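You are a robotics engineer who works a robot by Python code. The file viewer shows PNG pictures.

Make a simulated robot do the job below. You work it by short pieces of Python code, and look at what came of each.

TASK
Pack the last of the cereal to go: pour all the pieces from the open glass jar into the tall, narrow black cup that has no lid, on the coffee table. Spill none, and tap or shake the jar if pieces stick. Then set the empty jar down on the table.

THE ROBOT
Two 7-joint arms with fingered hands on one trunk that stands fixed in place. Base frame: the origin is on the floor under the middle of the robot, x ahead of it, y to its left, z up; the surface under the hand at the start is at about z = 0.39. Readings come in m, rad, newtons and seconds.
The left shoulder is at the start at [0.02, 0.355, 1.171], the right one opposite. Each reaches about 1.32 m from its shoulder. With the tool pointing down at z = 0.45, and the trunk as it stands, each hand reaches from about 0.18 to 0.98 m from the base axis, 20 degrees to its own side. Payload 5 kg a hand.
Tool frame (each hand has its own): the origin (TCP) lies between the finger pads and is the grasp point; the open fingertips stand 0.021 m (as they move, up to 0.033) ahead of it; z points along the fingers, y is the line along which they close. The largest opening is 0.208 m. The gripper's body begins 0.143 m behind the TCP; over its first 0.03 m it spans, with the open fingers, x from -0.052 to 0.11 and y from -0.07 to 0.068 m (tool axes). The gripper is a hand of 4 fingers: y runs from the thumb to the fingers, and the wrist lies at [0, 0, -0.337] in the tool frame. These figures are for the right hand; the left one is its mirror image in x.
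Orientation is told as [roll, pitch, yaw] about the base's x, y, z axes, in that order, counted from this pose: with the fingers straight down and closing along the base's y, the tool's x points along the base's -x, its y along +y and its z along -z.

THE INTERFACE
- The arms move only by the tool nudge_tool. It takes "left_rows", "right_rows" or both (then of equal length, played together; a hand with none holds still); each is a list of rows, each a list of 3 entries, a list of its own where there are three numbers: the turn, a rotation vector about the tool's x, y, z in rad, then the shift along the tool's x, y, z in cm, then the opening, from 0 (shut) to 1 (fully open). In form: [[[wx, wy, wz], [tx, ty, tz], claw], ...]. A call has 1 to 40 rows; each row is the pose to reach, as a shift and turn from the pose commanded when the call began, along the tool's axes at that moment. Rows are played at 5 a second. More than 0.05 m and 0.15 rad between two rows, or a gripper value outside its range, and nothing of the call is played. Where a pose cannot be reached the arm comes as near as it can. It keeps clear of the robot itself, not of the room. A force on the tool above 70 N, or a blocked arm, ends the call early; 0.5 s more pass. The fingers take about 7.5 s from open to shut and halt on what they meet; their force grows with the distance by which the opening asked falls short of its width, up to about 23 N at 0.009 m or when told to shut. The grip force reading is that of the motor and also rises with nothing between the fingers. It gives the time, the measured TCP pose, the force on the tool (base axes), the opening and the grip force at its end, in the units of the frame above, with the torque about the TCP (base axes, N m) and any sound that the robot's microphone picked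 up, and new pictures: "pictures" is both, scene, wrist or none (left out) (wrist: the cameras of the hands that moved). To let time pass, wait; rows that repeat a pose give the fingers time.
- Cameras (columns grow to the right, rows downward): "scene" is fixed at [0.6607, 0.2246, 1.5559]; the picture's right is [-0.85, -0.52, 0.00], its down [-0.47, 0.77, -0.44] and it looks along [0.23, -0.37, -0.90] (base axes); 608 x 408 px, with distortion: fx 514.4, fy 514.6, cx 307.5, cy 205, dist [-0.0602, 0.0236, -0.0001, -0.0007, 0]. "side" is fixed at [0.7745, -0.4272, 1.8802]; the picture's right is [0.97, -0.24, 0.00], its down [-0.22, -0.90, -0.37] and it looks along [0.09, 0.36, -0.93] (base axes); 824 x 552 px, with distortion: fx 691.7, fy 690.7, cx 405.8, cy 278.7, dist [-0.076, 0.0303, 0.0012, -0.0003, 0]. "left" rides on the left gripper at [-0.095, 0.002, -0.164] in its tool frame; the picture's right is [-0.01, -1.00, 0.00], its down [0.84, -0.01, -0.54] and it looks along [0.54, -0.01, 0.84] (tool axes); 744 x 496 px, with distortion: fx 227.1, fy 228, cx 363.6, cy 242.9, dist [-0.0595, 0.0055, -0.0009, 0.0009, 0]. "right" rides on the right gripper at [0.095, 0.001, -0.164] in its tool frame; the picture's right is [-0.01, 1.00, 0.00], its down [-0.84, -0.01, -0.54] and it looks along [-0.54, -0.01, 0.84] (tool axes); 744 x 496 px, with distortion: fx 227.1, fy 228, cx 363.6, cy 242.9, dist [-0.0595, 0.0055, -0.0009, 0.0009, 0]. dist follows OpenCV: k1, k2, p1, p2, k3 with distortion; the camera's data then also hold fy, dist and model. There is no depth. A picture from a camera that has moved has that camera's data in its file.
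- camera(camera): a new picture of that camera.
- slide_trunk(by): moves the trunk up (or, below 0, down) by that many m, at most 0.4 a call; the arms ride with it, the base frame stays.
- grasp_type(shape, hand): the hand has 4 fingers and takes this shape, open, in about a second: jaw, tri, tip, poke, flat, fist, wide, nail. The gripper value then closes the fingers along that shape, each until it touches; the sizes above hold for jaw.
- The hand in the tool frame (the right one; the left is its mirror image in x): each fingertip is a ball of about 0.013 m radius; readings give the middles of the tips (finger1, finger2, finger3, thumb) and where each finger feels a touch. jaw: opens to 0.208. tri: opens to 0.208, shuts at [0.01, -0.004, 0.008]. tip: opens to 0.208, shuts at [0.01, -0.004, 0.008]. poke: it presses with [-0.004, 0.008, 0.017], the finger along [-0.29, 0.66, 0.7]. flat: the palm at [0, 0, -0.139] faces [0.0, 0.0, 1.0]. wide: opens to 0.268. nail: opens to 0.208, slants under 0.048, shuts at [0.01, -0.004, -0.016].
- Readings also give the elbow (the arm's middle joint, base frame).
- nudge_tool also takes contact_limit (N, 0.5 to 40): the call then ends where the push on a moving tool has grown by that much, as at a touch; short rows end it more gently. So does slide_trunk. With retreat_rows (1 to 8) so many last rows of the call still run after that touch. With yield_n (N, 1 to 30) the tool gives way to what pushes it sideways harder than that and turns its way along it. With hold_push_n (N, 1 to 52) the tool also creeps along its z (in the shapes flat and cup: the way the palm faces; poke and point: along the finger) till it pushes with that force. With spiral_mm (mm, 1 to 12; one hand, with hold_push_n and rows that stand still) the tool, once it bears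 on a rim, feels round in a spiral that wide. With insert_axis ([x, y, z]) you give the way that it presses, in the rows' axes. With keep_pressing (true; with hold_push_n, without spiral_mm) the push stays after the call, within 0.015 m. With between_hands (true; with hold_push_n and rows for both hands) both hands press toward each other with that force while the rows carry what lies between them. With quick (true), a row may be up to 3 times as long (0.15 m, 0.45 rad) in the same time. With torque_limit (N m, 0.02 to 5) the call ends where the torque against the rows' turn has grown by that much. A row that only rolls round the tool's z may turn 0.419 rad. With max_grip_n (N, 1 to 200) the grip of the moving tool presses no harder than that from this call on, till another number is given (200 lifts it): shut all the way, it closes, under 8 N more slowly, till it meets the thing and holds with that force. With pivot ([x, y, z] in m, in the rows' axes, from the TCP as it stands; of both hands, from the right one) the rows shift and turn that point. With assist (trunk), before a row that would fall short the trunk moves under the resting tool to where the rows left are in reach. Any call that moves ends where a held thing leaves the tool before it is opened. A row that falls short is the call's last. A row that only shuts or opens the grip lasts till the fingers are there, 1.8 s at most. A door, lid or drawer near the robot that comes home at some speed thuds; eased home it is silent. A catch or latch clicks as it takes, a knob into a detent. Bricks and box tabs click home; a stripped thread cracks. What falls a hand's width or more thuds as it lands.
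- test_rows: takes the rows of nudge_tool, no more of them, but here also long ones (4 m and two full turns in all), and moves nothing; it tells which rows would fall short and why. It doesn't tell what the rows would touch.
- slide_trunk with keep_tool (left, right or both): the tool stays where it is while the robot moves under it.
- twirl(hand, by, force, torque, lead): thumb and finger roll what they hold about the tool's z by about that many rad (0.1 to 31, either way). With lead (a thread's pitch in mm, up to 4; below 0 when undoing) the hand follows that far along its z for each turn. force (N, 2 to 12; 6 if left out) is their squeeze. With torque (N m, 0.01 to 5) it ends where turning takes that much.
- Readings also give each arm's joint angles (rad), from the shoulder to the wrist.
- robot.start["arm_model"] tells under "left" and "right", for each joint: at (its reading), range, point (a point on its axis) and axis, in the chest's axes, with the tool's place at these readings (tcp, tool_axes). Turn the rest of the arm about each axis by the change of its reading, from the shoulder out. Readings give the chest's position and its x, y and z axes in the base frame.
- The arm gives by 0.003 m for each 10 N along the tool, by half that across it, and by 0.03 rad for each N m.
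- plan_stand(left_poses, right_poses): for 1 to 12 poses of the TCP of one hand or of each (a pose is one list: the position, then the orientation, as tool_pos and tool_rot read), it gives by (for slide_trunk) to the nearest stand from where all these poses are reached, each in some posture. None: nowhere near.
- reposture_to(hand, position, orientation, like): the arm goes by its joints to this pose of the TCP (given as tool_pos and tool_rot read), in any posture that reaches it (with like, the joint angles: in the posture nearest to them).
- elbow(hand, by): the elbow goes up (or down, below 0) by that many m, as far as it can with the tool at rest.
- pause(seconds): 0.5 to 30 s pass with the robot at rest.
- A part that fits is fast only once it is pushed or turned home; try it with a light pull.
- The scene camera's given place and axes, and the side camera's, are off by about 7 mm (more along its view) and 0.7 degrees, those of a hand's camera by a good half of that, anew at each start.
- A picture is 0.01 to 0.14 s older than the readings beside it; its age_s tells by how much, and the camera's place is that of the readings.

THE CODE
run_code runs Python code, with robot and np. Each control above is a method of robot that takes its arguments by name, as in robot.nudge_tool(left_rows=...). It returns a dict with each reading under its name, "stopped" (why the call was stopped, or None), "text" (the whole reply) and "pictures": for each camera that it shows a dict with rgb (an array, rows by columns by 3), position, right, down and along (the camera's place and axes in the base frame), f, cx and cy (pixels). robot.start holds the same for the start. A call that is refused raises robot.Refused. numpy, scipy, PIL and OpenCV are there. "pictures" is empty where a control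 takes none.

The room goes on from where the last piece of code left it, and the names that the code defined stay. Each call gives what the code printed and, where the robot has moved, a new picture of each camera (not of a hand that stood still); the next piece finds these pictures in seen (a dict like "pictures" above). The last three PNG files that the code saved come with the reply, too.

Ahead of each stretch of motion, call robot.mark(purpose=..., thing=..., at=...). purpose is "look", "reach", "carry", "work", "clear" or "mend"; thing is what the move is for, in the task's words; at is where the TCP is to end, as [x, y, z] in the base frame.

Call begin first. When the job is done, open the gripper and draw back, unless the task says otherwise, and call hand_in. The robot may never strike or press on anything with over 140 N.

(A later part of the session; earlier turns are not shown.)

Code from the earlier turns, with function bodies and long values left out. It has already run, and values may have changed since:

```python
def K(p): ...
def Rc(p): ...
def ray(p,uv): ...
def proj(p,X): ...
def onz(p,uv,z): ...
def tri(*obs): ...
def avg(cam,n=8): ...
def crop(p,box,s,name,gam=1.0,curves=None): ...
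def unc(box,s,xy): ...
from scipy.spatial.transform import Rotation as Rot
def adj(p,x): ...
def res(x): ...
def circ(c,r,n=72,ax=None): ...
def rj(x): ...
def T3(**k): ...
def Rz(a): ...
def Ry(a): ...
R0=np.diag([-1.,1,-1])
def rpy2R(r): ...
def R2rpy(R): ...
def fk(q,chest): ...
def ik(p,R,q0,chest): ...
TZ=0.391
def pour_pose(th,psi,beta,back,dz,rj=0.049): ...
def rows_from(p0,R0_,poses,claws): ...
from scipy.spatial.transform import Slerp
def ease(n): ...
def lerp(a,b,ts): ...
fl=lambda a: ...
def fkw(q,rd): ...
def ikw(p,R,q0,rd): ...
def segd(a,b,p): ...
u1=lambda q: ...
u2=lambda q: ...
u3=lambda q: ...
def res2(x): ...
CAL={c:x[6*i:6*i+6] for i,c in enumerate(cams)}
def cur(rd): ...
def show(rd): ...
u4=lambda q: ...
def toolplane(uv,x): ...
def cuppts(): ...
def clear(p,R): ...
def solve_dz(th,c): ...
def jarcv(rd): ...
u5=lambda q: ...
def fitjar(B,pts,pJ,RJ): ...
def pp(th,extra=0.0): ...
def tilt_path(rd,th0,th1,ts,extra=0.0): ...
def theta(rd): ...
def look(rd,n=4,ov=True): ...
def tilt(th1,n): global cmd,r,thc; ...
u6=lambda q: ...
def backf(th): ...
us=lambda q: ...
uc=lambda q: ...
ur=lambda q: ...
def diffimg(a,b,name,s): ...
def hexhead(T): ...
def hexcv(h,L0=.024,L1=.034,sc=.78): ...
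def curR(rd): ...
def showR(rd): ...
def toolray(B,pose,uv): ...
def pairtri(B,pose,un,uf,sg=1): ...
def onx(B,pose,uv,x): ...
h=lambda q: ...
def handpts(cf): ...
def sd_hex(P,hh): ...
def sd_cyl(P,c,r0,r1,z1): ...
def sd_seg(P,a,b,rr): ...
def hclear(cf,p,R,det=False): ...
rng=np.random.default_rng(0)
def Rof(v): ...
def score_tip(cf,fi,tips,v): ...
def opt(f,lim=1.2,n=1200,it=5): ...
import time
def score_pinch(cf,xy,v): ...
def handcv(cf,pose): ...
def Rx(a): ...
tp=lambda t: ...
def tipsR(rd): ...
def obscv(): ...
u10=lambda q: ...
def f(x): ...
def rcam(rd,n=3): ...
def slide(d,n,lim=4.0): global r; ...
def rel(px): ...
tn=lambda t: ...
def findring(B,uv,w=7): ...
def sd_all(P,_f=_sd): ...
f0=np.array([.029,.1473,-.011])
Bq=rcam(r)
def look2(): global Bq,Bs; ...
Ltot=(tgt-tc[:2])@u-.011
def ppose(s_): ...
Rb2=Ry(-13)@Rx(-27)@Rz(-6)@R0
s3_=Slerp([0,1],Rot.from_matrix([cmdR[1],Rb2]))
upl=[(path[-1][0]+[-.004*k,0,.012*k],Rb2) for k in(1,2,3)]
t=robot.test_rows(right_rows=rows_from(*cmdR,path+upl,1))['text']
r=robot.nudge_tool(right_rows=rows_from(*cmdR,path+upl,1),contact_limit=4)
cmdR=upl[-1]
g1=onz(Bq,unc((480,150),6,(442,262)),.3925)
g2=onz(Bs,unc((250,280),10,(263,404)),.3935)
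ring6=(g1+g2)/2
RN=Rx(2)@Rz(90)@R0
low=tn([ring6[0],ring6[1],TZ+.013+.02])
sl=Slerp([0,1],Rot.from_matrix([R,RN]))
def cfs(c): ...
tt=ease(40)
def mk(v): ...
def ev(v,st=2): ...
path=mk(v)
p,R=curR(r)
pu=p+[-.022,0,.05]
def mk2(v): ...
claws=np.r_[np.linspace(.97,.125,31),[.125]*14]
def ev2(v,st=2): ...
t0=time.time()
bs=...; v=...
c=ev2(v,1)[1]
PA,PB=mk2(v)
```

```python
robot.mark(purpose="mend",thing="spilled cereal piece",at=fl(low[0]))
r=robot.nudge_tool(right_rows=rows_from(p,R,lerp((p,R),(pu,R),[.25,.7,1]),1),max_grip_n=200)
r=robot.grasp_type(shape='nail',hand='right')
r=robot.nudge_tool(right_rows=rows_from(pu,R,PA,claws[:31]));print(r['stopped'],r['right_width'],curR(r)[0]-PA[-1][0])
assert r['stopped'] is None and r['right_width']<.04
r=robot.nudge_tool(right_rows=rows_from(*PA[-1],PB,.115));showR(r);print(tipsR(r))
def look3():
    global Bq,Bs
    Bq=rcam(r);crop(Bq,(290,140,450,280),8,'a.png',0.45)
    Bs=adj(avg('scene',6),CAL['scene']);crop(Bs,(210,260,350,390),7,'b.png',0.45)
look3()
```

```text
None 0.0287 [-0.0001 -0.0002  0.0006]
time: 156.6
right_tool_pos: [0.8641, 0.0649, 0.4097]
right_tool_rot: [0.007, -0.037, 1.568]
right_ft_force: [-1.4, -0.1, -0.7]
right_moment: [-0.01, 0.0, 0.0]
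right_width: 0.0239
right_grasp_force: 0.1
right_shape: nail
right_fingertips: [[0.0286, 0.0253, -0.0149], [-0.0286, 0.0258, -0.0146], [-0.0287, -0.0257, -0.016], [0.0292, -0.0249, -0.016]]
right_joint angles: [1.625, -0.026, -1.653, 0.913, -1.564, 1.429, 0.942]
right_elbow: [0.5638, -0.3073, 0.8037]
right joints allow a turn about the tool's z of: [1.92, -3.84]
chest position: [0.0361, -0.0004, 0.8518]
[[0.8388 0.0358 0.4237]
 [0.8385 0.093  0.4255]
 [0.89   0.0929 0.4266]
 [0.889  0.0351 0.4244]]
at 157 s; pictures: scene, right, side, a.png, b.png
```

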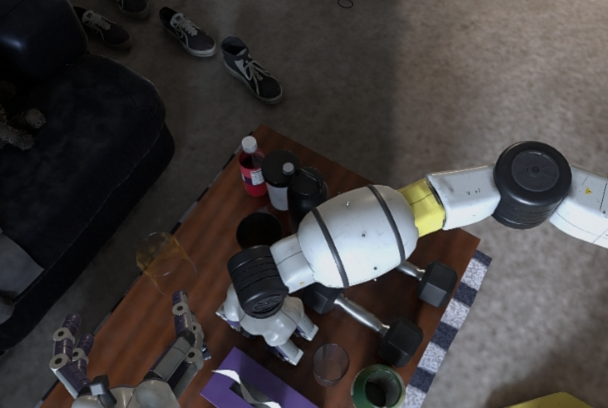

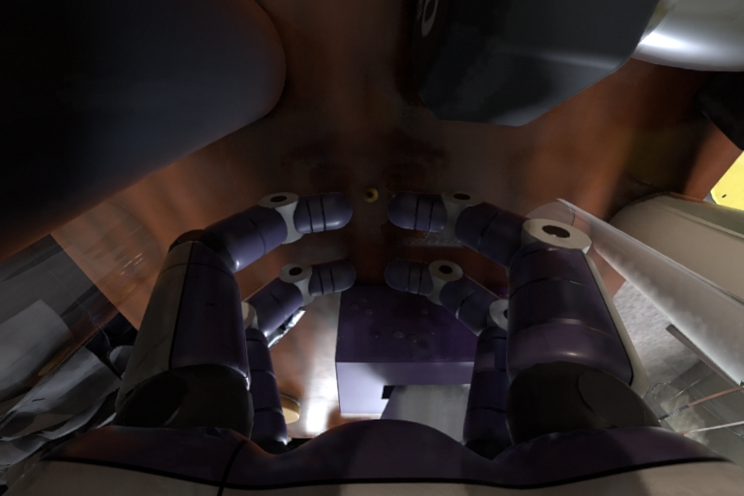

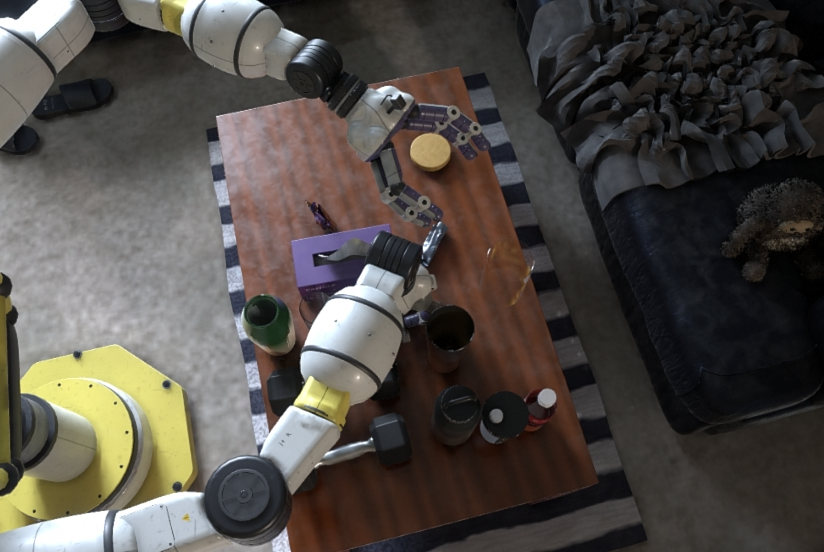

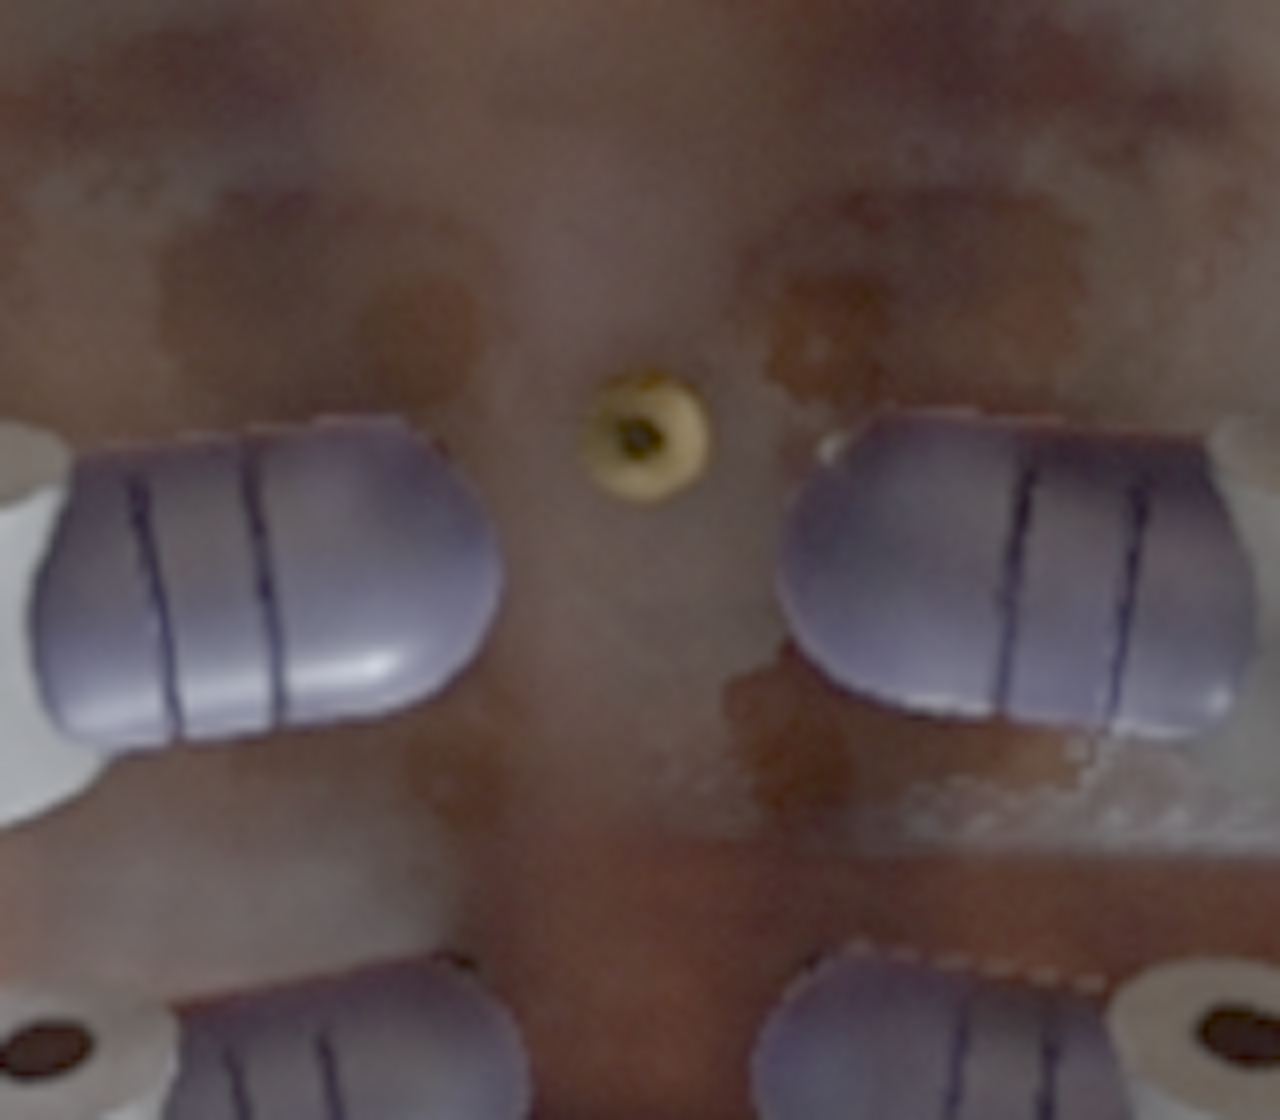

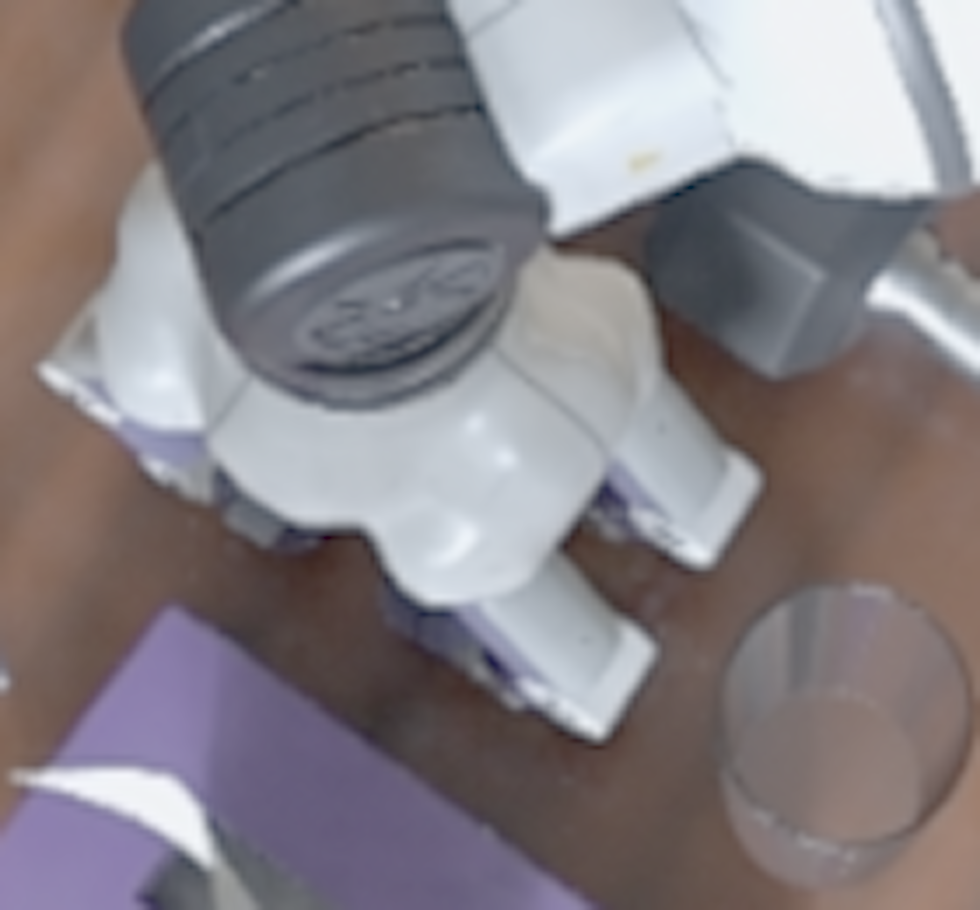

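```python
u8=lambda q:unc((290,140),8,q)
g=onz(Bq,u8((644,437)),.393);t=tipsR(r);m=(t[0]+t[3])/2;d=g-m;print(g,d)
p,R=curR(r)
dz=[.004,.009,.013,.016,.018,.0195,.021,.0225,.024,.0255]
path=[(p+np.r_[d[:2]*min(1,(i+1)/2),-z],R) for i,z in enumerate(dz)]
robot.mark(purpose="mend",thing="spilled cereal piece",at=fl(path[5][0]))
r=robot.nudge_tool(right_rows=rows_from(p,R,path,[.1,.085]+[.08]*8),contact_limit=2.5); showR(r); print(tipsR(r))
def look4():
    global Bq
    Bq=rcam(r,5);t=tipsR(r);m=(t[0]+t[3])/2-[0,0,.0107]
    crop(Bq,(325,165,415,250),14,'a.png',0.45,[(circ(m,.0065,24),(0,255,255))])
look4()
```

```text
[0.8638 0.037  0.393 ] [-0.0002  0.0016 -0.0311]
time: 159.1
right_tool_pos: [0.8633, 0.0668, 0.3883]
right_tool_rot: [0.007, -0.037, 1.567]
right_ft_force: [0.5, 0.1, 2.5]
right_moment: [-0.06, -0.04, -0.01]
right_width: 0.0165
right_grasp_force: 0.1
right_shape: nail
right_fingertips: [[0.0289, 0.0209, -0.0162], [-0.0293, 0.0203, -0.0165], [-0.0291, -0.0212, -0.0166], [0.0287, -0.0214, -0.0159]]
right_touch: [-, -, -, [0.0321, -0.0177, -0.0027]]
right_joint angles: [1.604, -0.037, -1.663, 0.897, -1.576, 1.408, 0.939]
right_elbow: [0.5602, -0.3007, 0.7897]
right joints allow a turn about the tool's z of: [2.094, -3.84]
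chest position: [0.036, -0.0004, 0.8518]
stopped in row 10 (right hand): the force on the tool changed by as much as was asked; the commanded pose now lies on the row's line, as far along as the tool got
[[0.8424 0.0374 0.4036]
 [0.8432 0.0955 0.406 ]
 [0.8847 0.0952 0.4058]
 [0.8847 0.0375 0.403 ]]
at 159 s; pictures: scene, right, side, a.png
```

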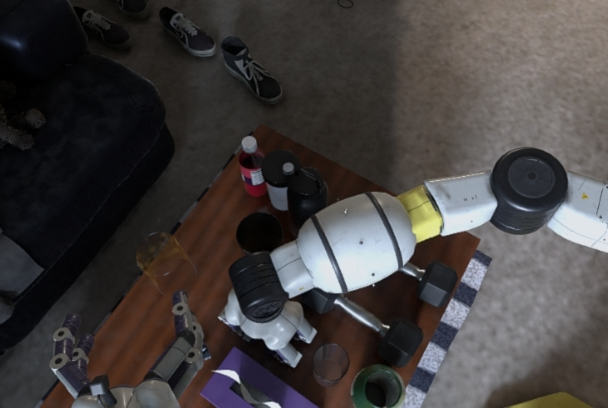

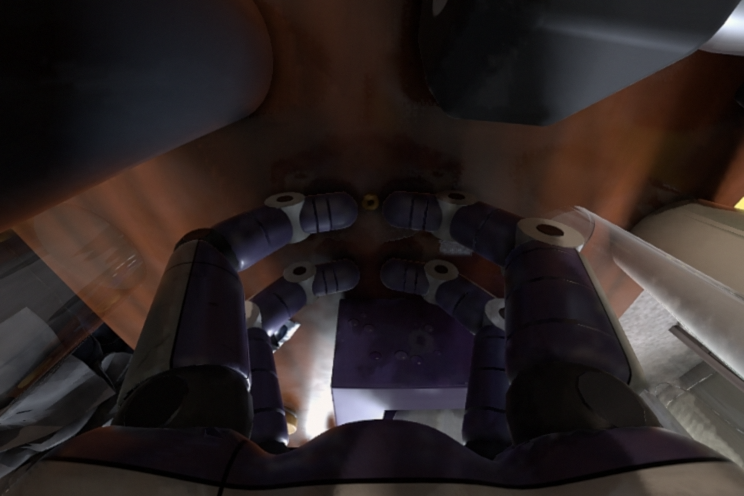

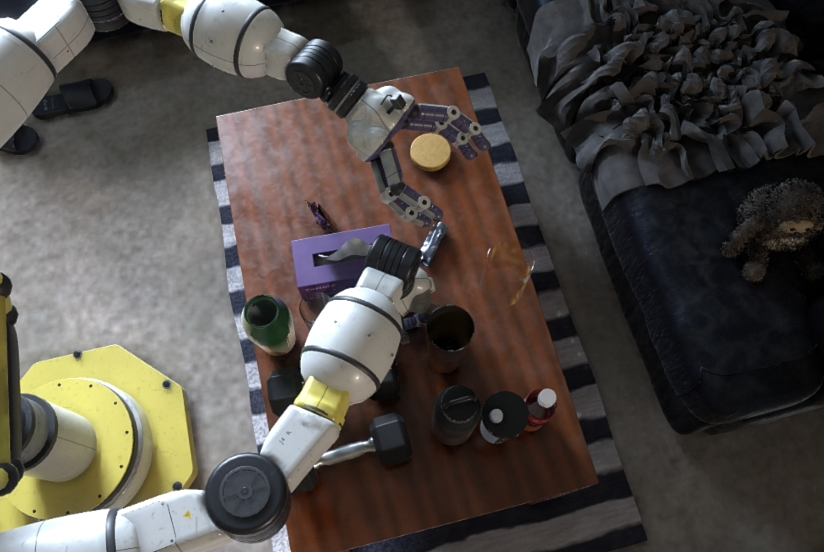

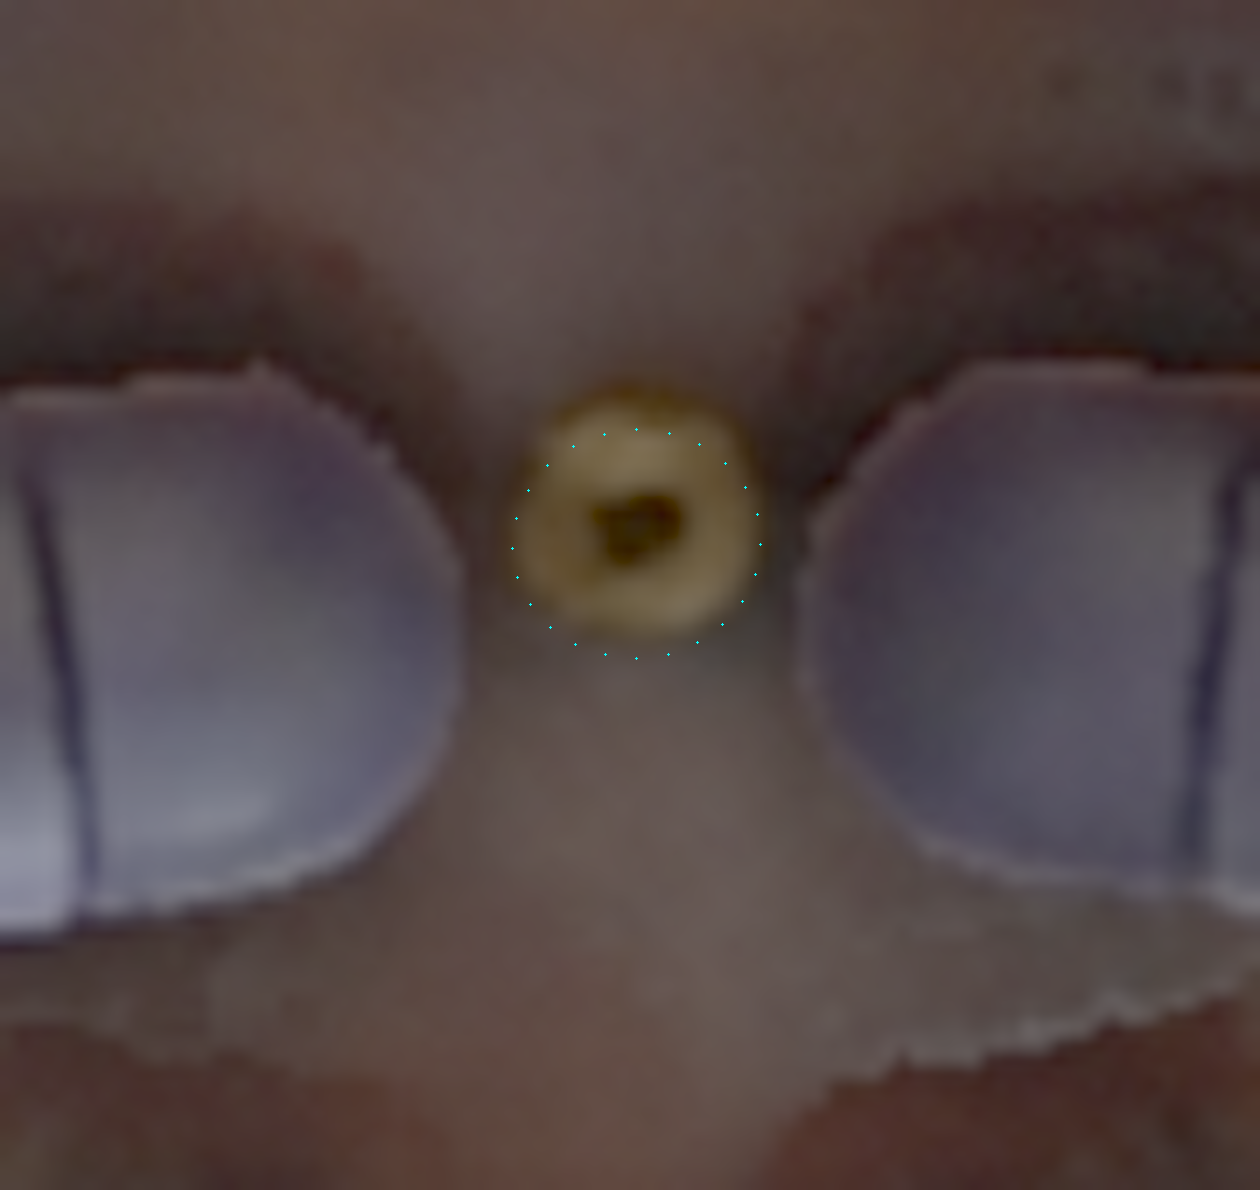

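```python
r=robot.nudge_tool(right_rows=[[[0,0,0],[.07,0,0],c] for c in(.065,.045,.024)]); showR(r); print(tipsR(r)); look4()
```

```text
time: 160.4
right_tool_pos: [0.862, 0.0654, 0.3882]
right_tool_rot: [0.007, -0.036, 1.566]
right_ft_force: [0.4, 0.7, 1.2]
right_mean force: [0.25, 0.1, -0.3]
right_moment: [0.03, -0.01, 0.02]
right_width: 0.0045
right_grasp_force: 0.0
right_shape: nail
right_fingertips: [[0.0292, 0.0145, -0.0166], [-0.0289, 0.0133, -0.0159], [-0.0282, -0.0144, -0.0157], [0.0291, -0.0151, -0.0165]]
right_joint angles: [1.604, -0.033, -1.662, 0.902, -1.574, 1.408, 0.941]
right_elbow: [0.564, -0.301, 0.7896]
right joints allow a turn about the tool's z of: [2.094, -3.84]
chest position: [0.0361, -0.0004, 0.8517]
[[0.8475 0.0357 0.4038]
 [0.8489 0.0938 0.4052]
 [0.8766 0.093  0.4048]
 [0.8771 0.0357 0.4035]]
at 161 s; pictures: scene, right, side, a.png
```

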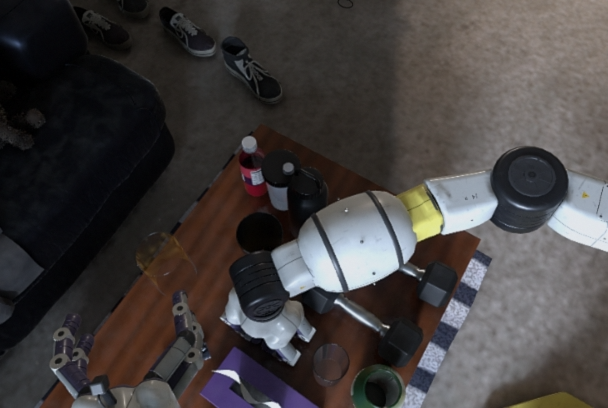

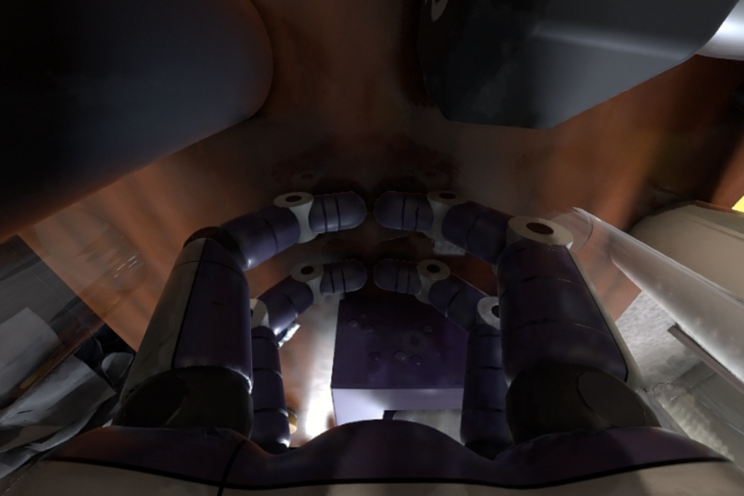

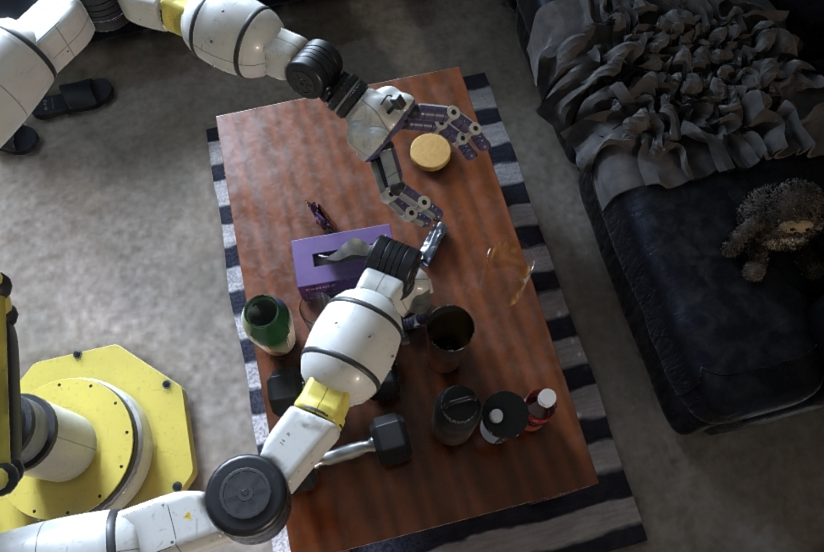

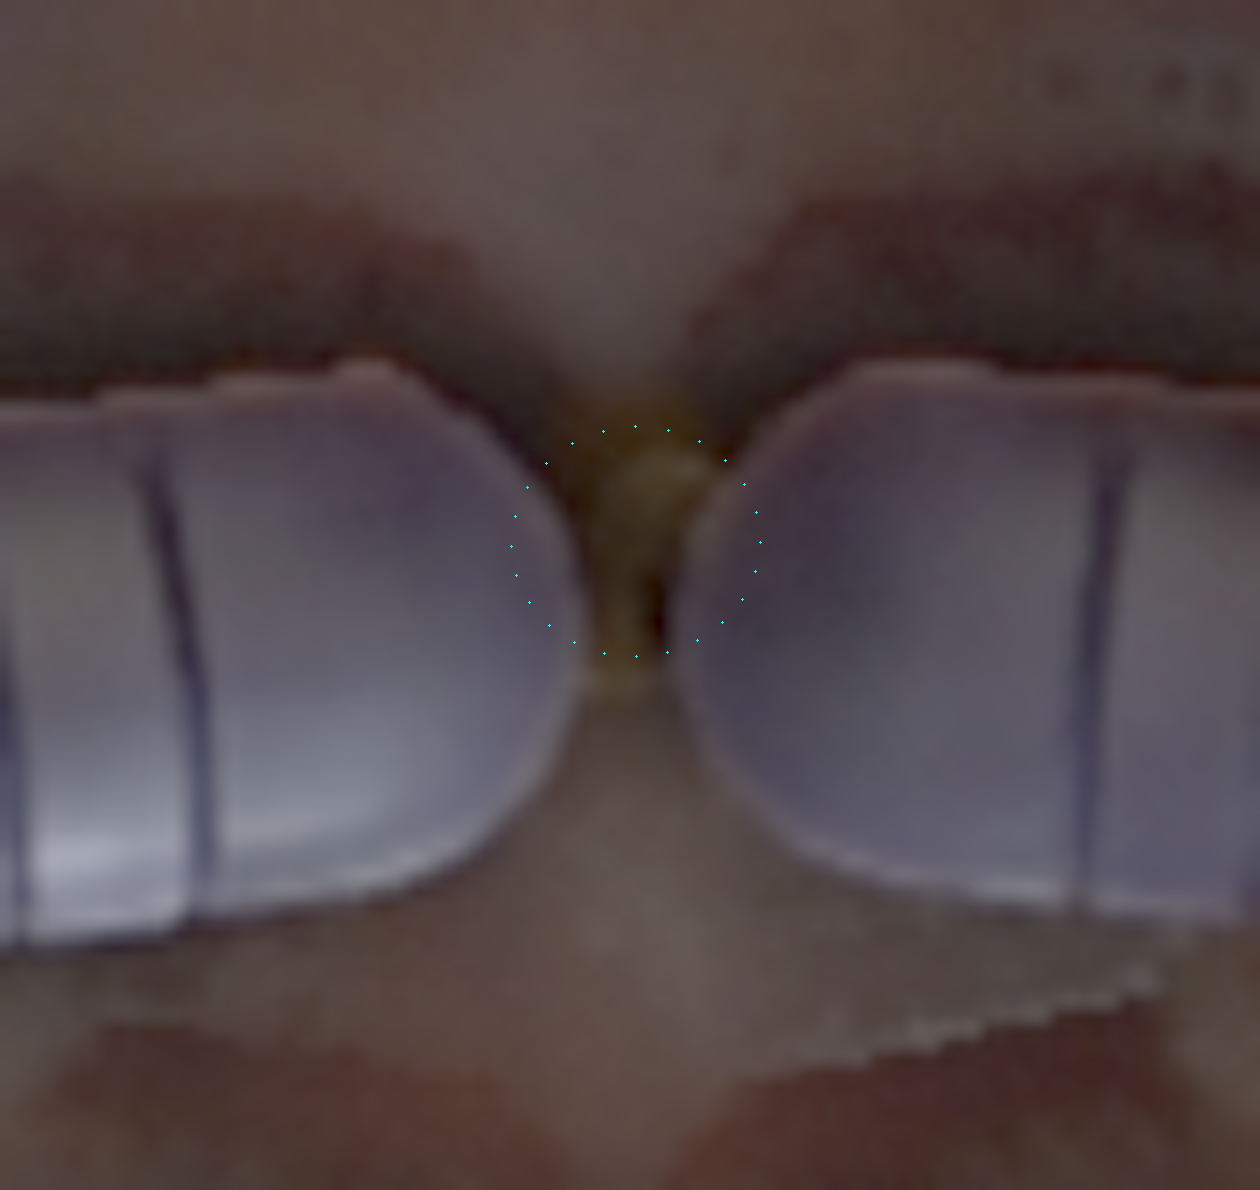

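```python
p,R=curR(r); pdown=p.copy()
r=robot.nudge_tool(right_rows=rows_from(p,R,[(p+[0,0,z],R) for z in(.0015,.004,.008,.012)],.024)); showR(r); print(tipsR(r)); look4()
```

```text
time: 162.0
right_tool_pos: [0.8626, 0.0663, 0.3994]
right_tool_rot: [0.005, -0.037, 1.568]
right_ft_force: [0.6, 0.5, -0.2]
right_moment: [-0.01, 0.03, 0.01]
right_width: 0.005
right_grasp_force: 0.1
right_shape: nail
right_fingertips: [[0.0288, 0.0146, -0.0159], [-0.029, 0.0144, -0.0161], [-0.0296, -0.0154, -0.0156], [0.0291, -0.0158, -0.0146]]
right_joint angles: [1.616, -0.03, -1.656, 0.909, -1.571, 1.419, 0.944]
right_elbow: [0.5619, -0.3044, 0.7973]
right joints allow a turn about the tool's z of: [2.094, -3.84]
chest position: [0.0361, -0.0004, 0.8518]
[[0.848  0.037  0.4143]
 [0.8484 0.0947 0.4166]
 [0.8782 0.0953 0.416 ]
 [0.8784 0.0366 0.4128]]
at 162 s; pictures: scene, right, side, a.png
```

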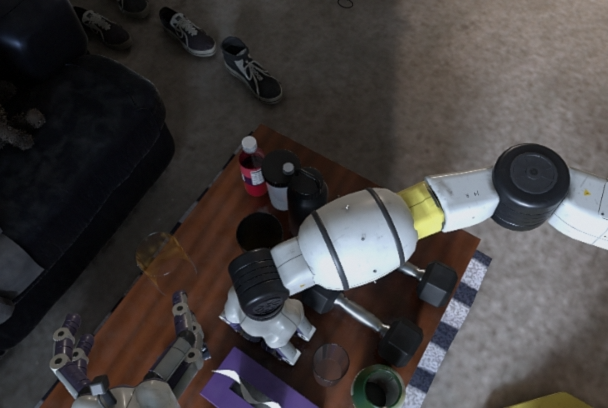

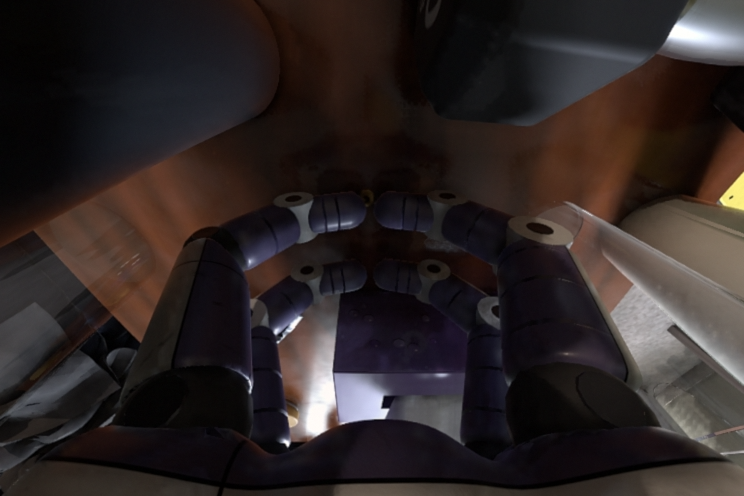

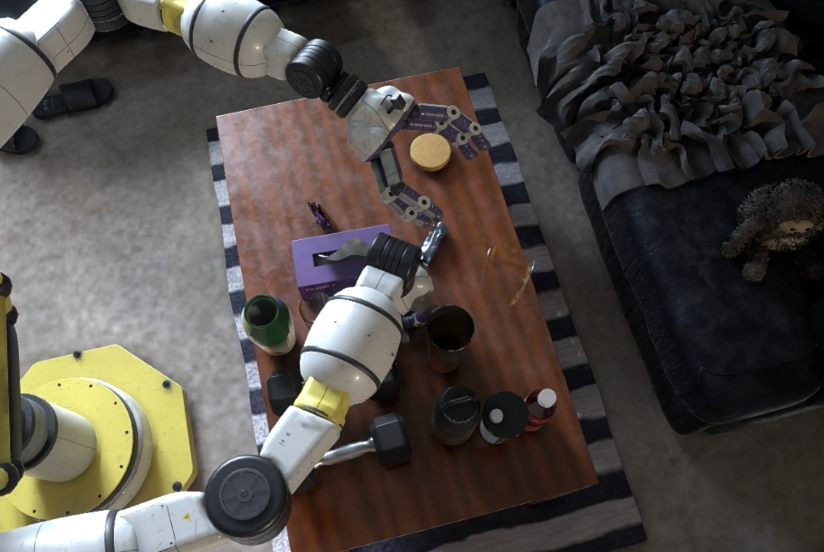

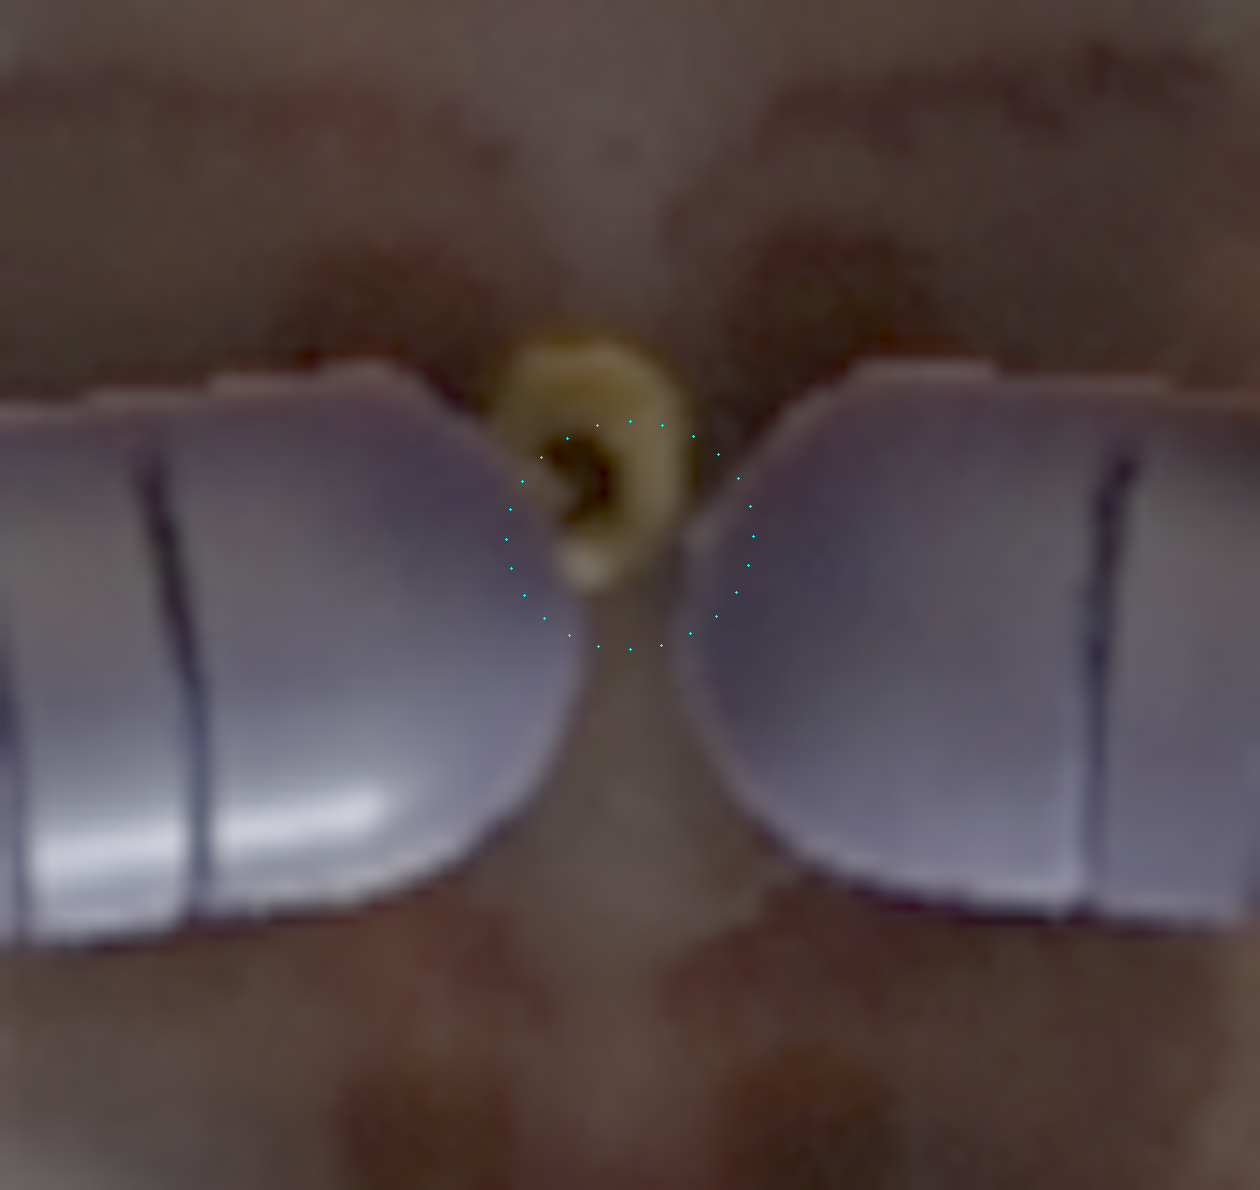

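```python
u14=lambda q:unc((325,165),14,q)
g=onz(Bq,u14((590,467)),.393);t=tipsR(r);m=(t[0]+t[3])/2;d=g-m;print(g,d)
p,R=curR(r)
dz=[.001,.003,.006,.009,.0105,.012,.013,.014,.015]
path=[(p+np.r_[d[:2]*min(1,(i+1)/2),-z],R) for i,z in enumerate(dz)]
r=robot.nudge_tool(right_rows=rows_from(p,R,path,[.05,.075]+[.075]*7),contact_limit=2.5); showR(r); print(tipsR(r)); look4()
```

```text
[0.8652 0.0371 0.393 ] [ 0.002   0.0003 -0.0206]
time: 164.2
right_tool_pos: [0.8663, 0.066, 0.3877]
right_tool_rot: [0.005, -0.037, 1.568]
right_ft_force: [0.0, -0.3, 1.5]
right_moment: [-0.08, 0.01, 0.02]
right_width: 0.0146
right_grasp_force: 0.1
right_shape: nail
right_fingertips: [[0.0286, 0.0199, -0.0156], [-0.0289, 0.0214, -0.0156], [-0.0288, -0.0212, -0.0172], [0.0284, -0.021, -0.0163]]
right_touch: [-, -, -, [0.0331, -0.0162, -0.0029]]
right_joint angles: [1.604, -0.04, -1.662, 0.888, -1.576, 1.408, 0.934]
right_elbow: [0.5596, -0.2993, 0.7915]
right joints allow a turn about the tool's z of: [2.094, -3.84]
chest position: [0.0361, -0.0004, 0.8517]
stopped in row 8 (right hand): the force on the tool changed by as much as was asked; the commanded pose now lies on the row's line, as far along as the tool got
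[[0.8464 0.0369 0.4023]
 [0.8451 0.0944 0.4045]
 [0.8877 0.0941 0.4058]
 [0.8873 0.037  0.4028]]
at 164 s; pictures: scene, right, side, a.png
```

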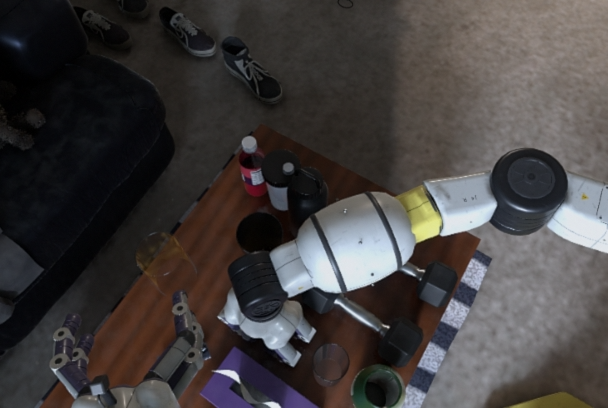

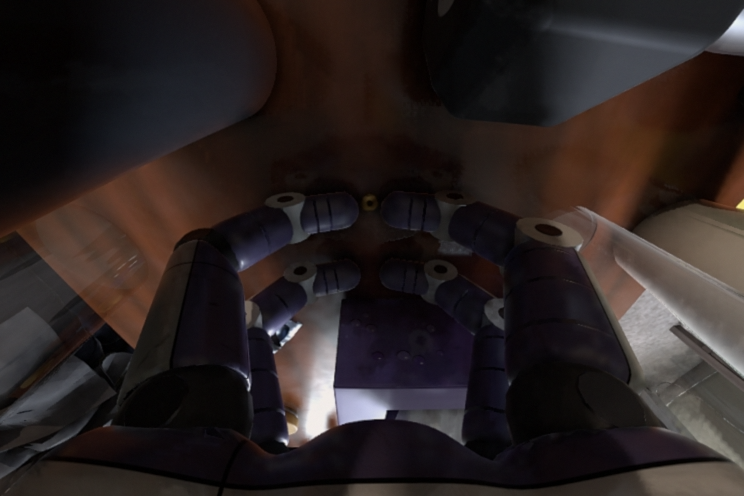

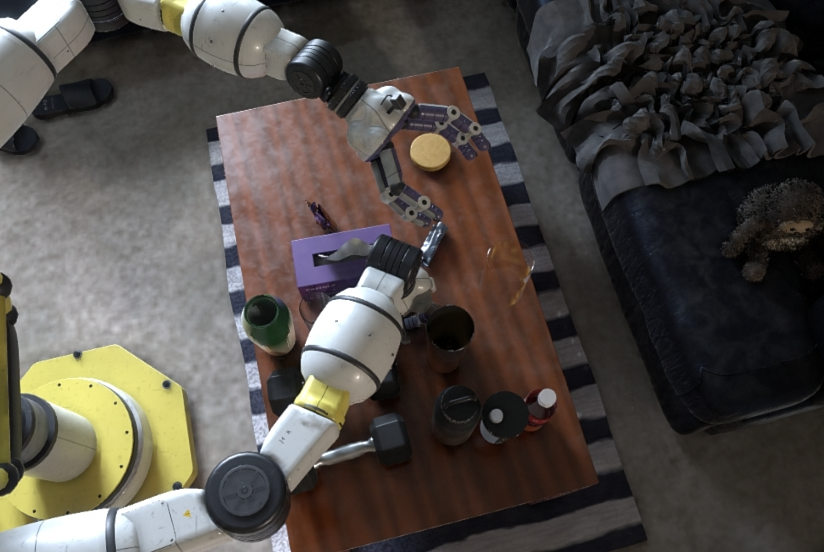

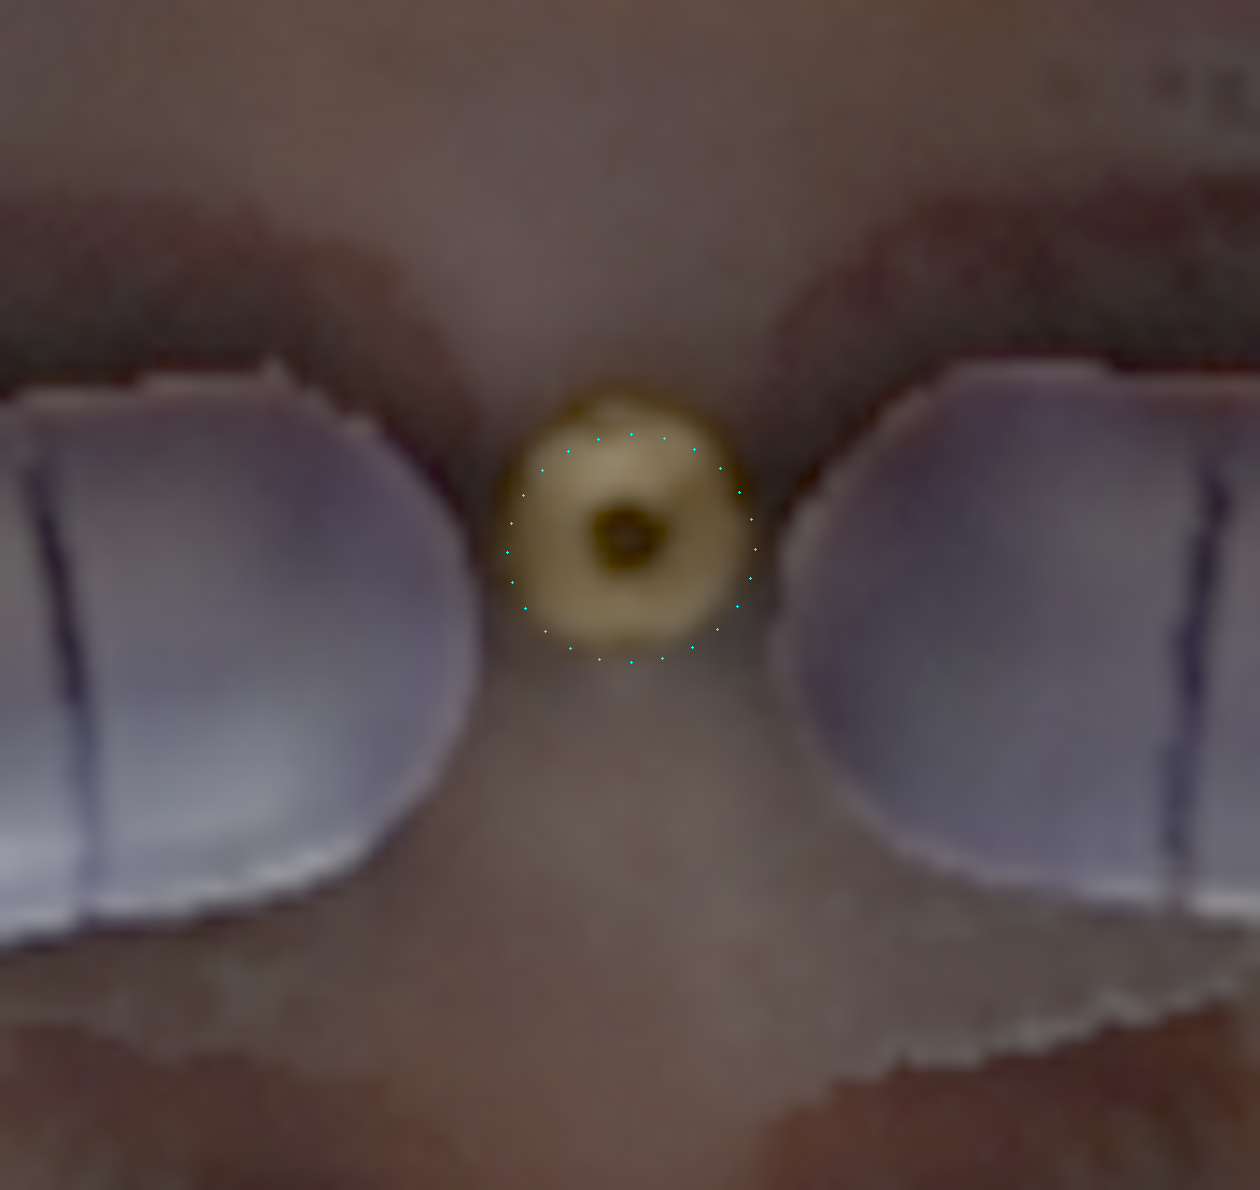

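```python
r=robot.nudge_tool(right_rows=[[[0,0,0],[.04,0,0],c] for c in(.059,.043,.027,.011)]); showR(r); print(tipsR(r)); look4()
```

```text
time: 165.9
right_tool_pos: [0.8642, 0.0666, 0.3905]
right_tool_rot: [0.007, -0.032, 1.567]
right_ft_force: [-0.2, -0.1, 7.5]
right_mean force: [-0.05, -0.01, 2.57]
right_moment: [-0.2, -0.01, -0.03]
right_width: 0.0002
right_grasp_force: 8.0
right_shape: nail
right_fingertips: [[0.0287, 0.0107, -0.0152], [-0.0282, 0.0104, -0.0139], [-0.0293, -0.0111, -0.0139], [0.0291, -0.0097, -0.0128]]
right_joint angles: [1.606, -0.038, -1.662, 0.89, -1.574, 1.414, 0.934]
right_elbow: [0.5603, -0.2965, 0.789]
right joints allow a turn about the tool's z of: [2.094, -3.84]
chest position: [0.0358, -0.0004, 0.8519]
[[0.8535 0.0375 0.4048]
 [0.854  0.0944 0.4054]
 [0.8755 0.0954 0.4053]
 [0.8739 0.0371 0.4023]]
at 166 s; pictures: scene, right, side, a.png
```

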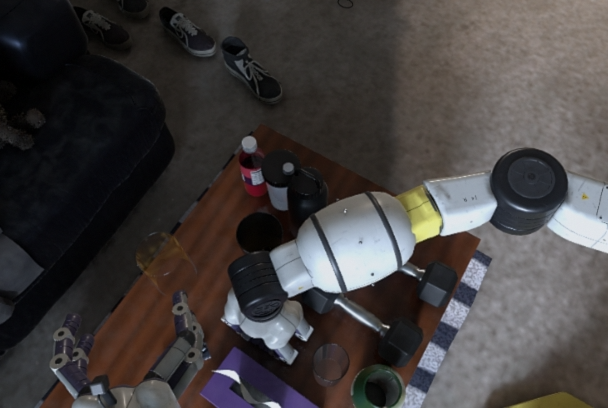

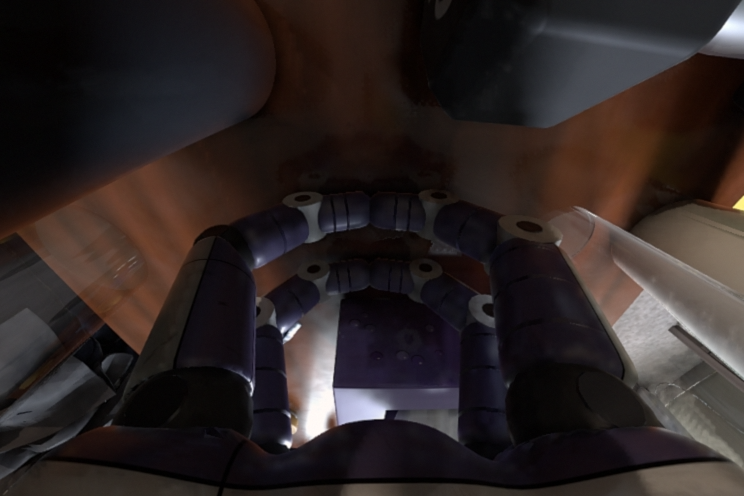

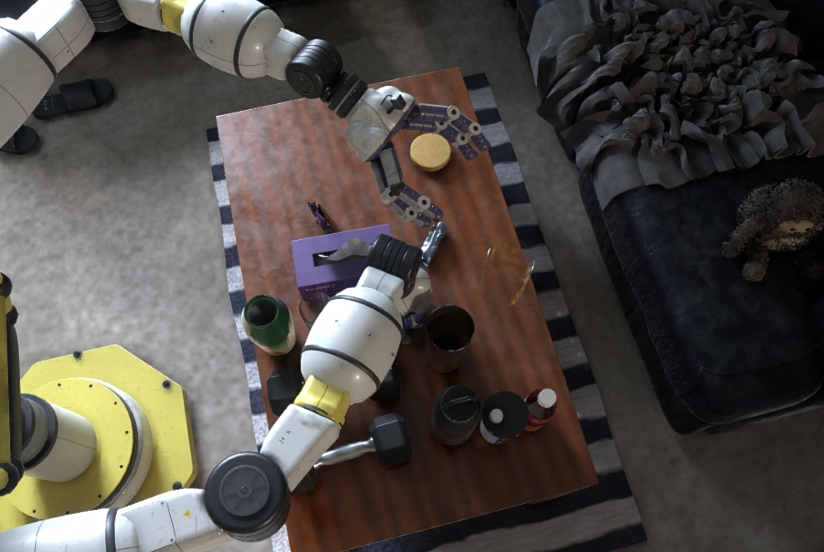

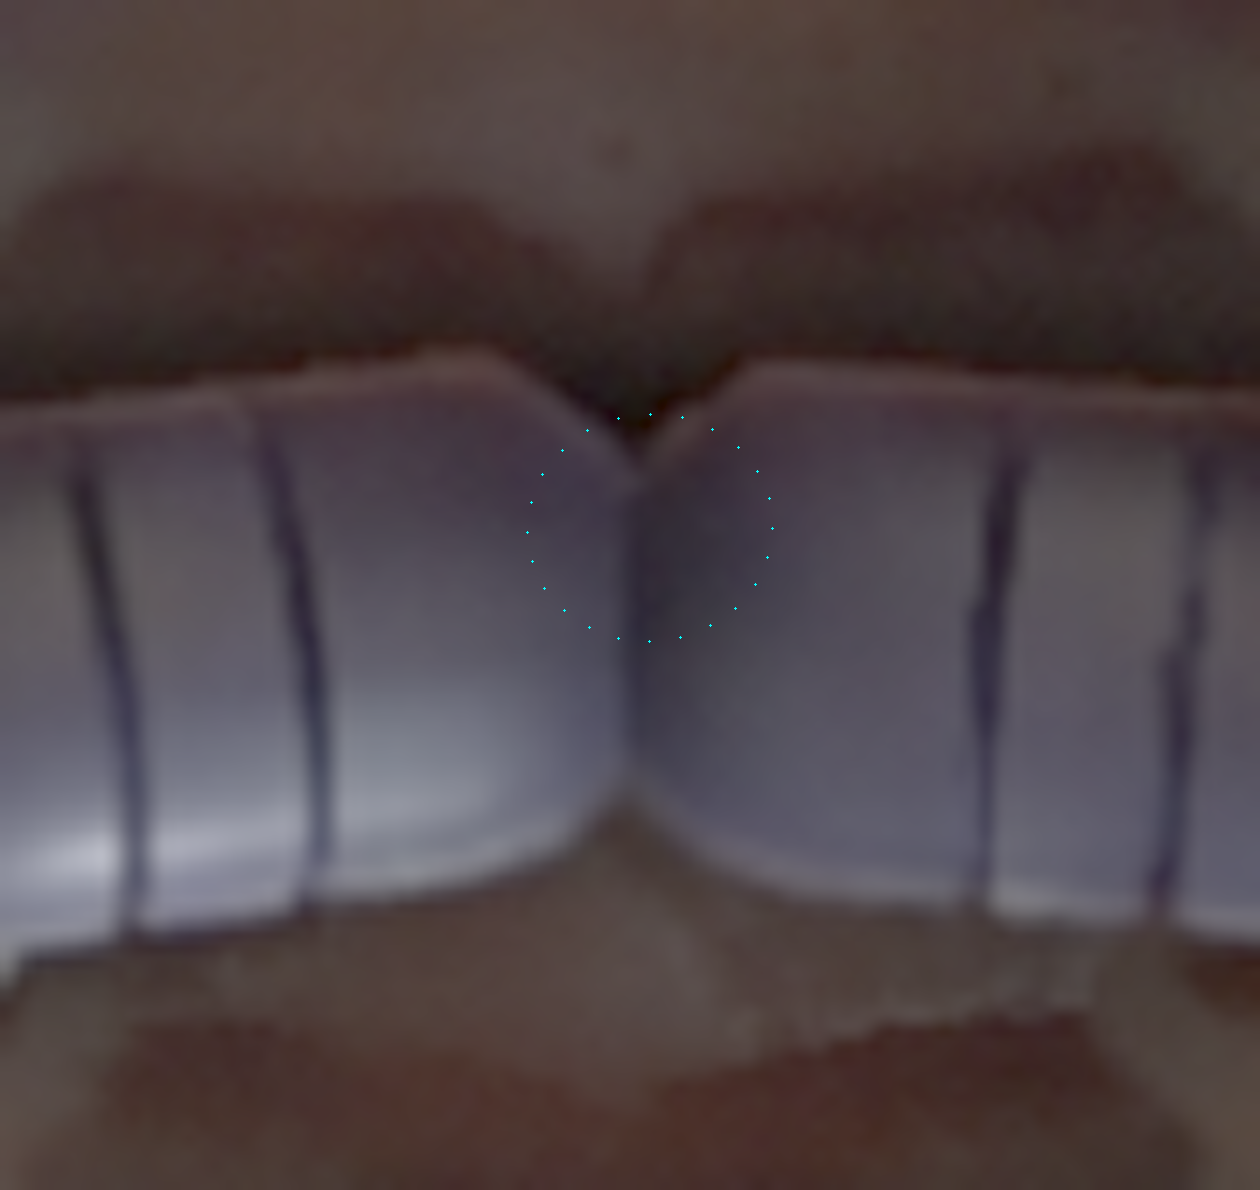

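```python
Bn={c:adj(avg(c,8),CAL[c]) for c in ['side','scene','left']};Bq=rcam(r,8)
crop(Bn['side'],(190,50,660,552),3,'a.png',0.6)
crop(Bn['scene'],(30,100,520,408),3,'b.png',0.5)
crop(Bq,(0,0,744,496),2,'c.png',0.42)
```

```text
at 173 s; pictures: a.png, b.png, c.png
```

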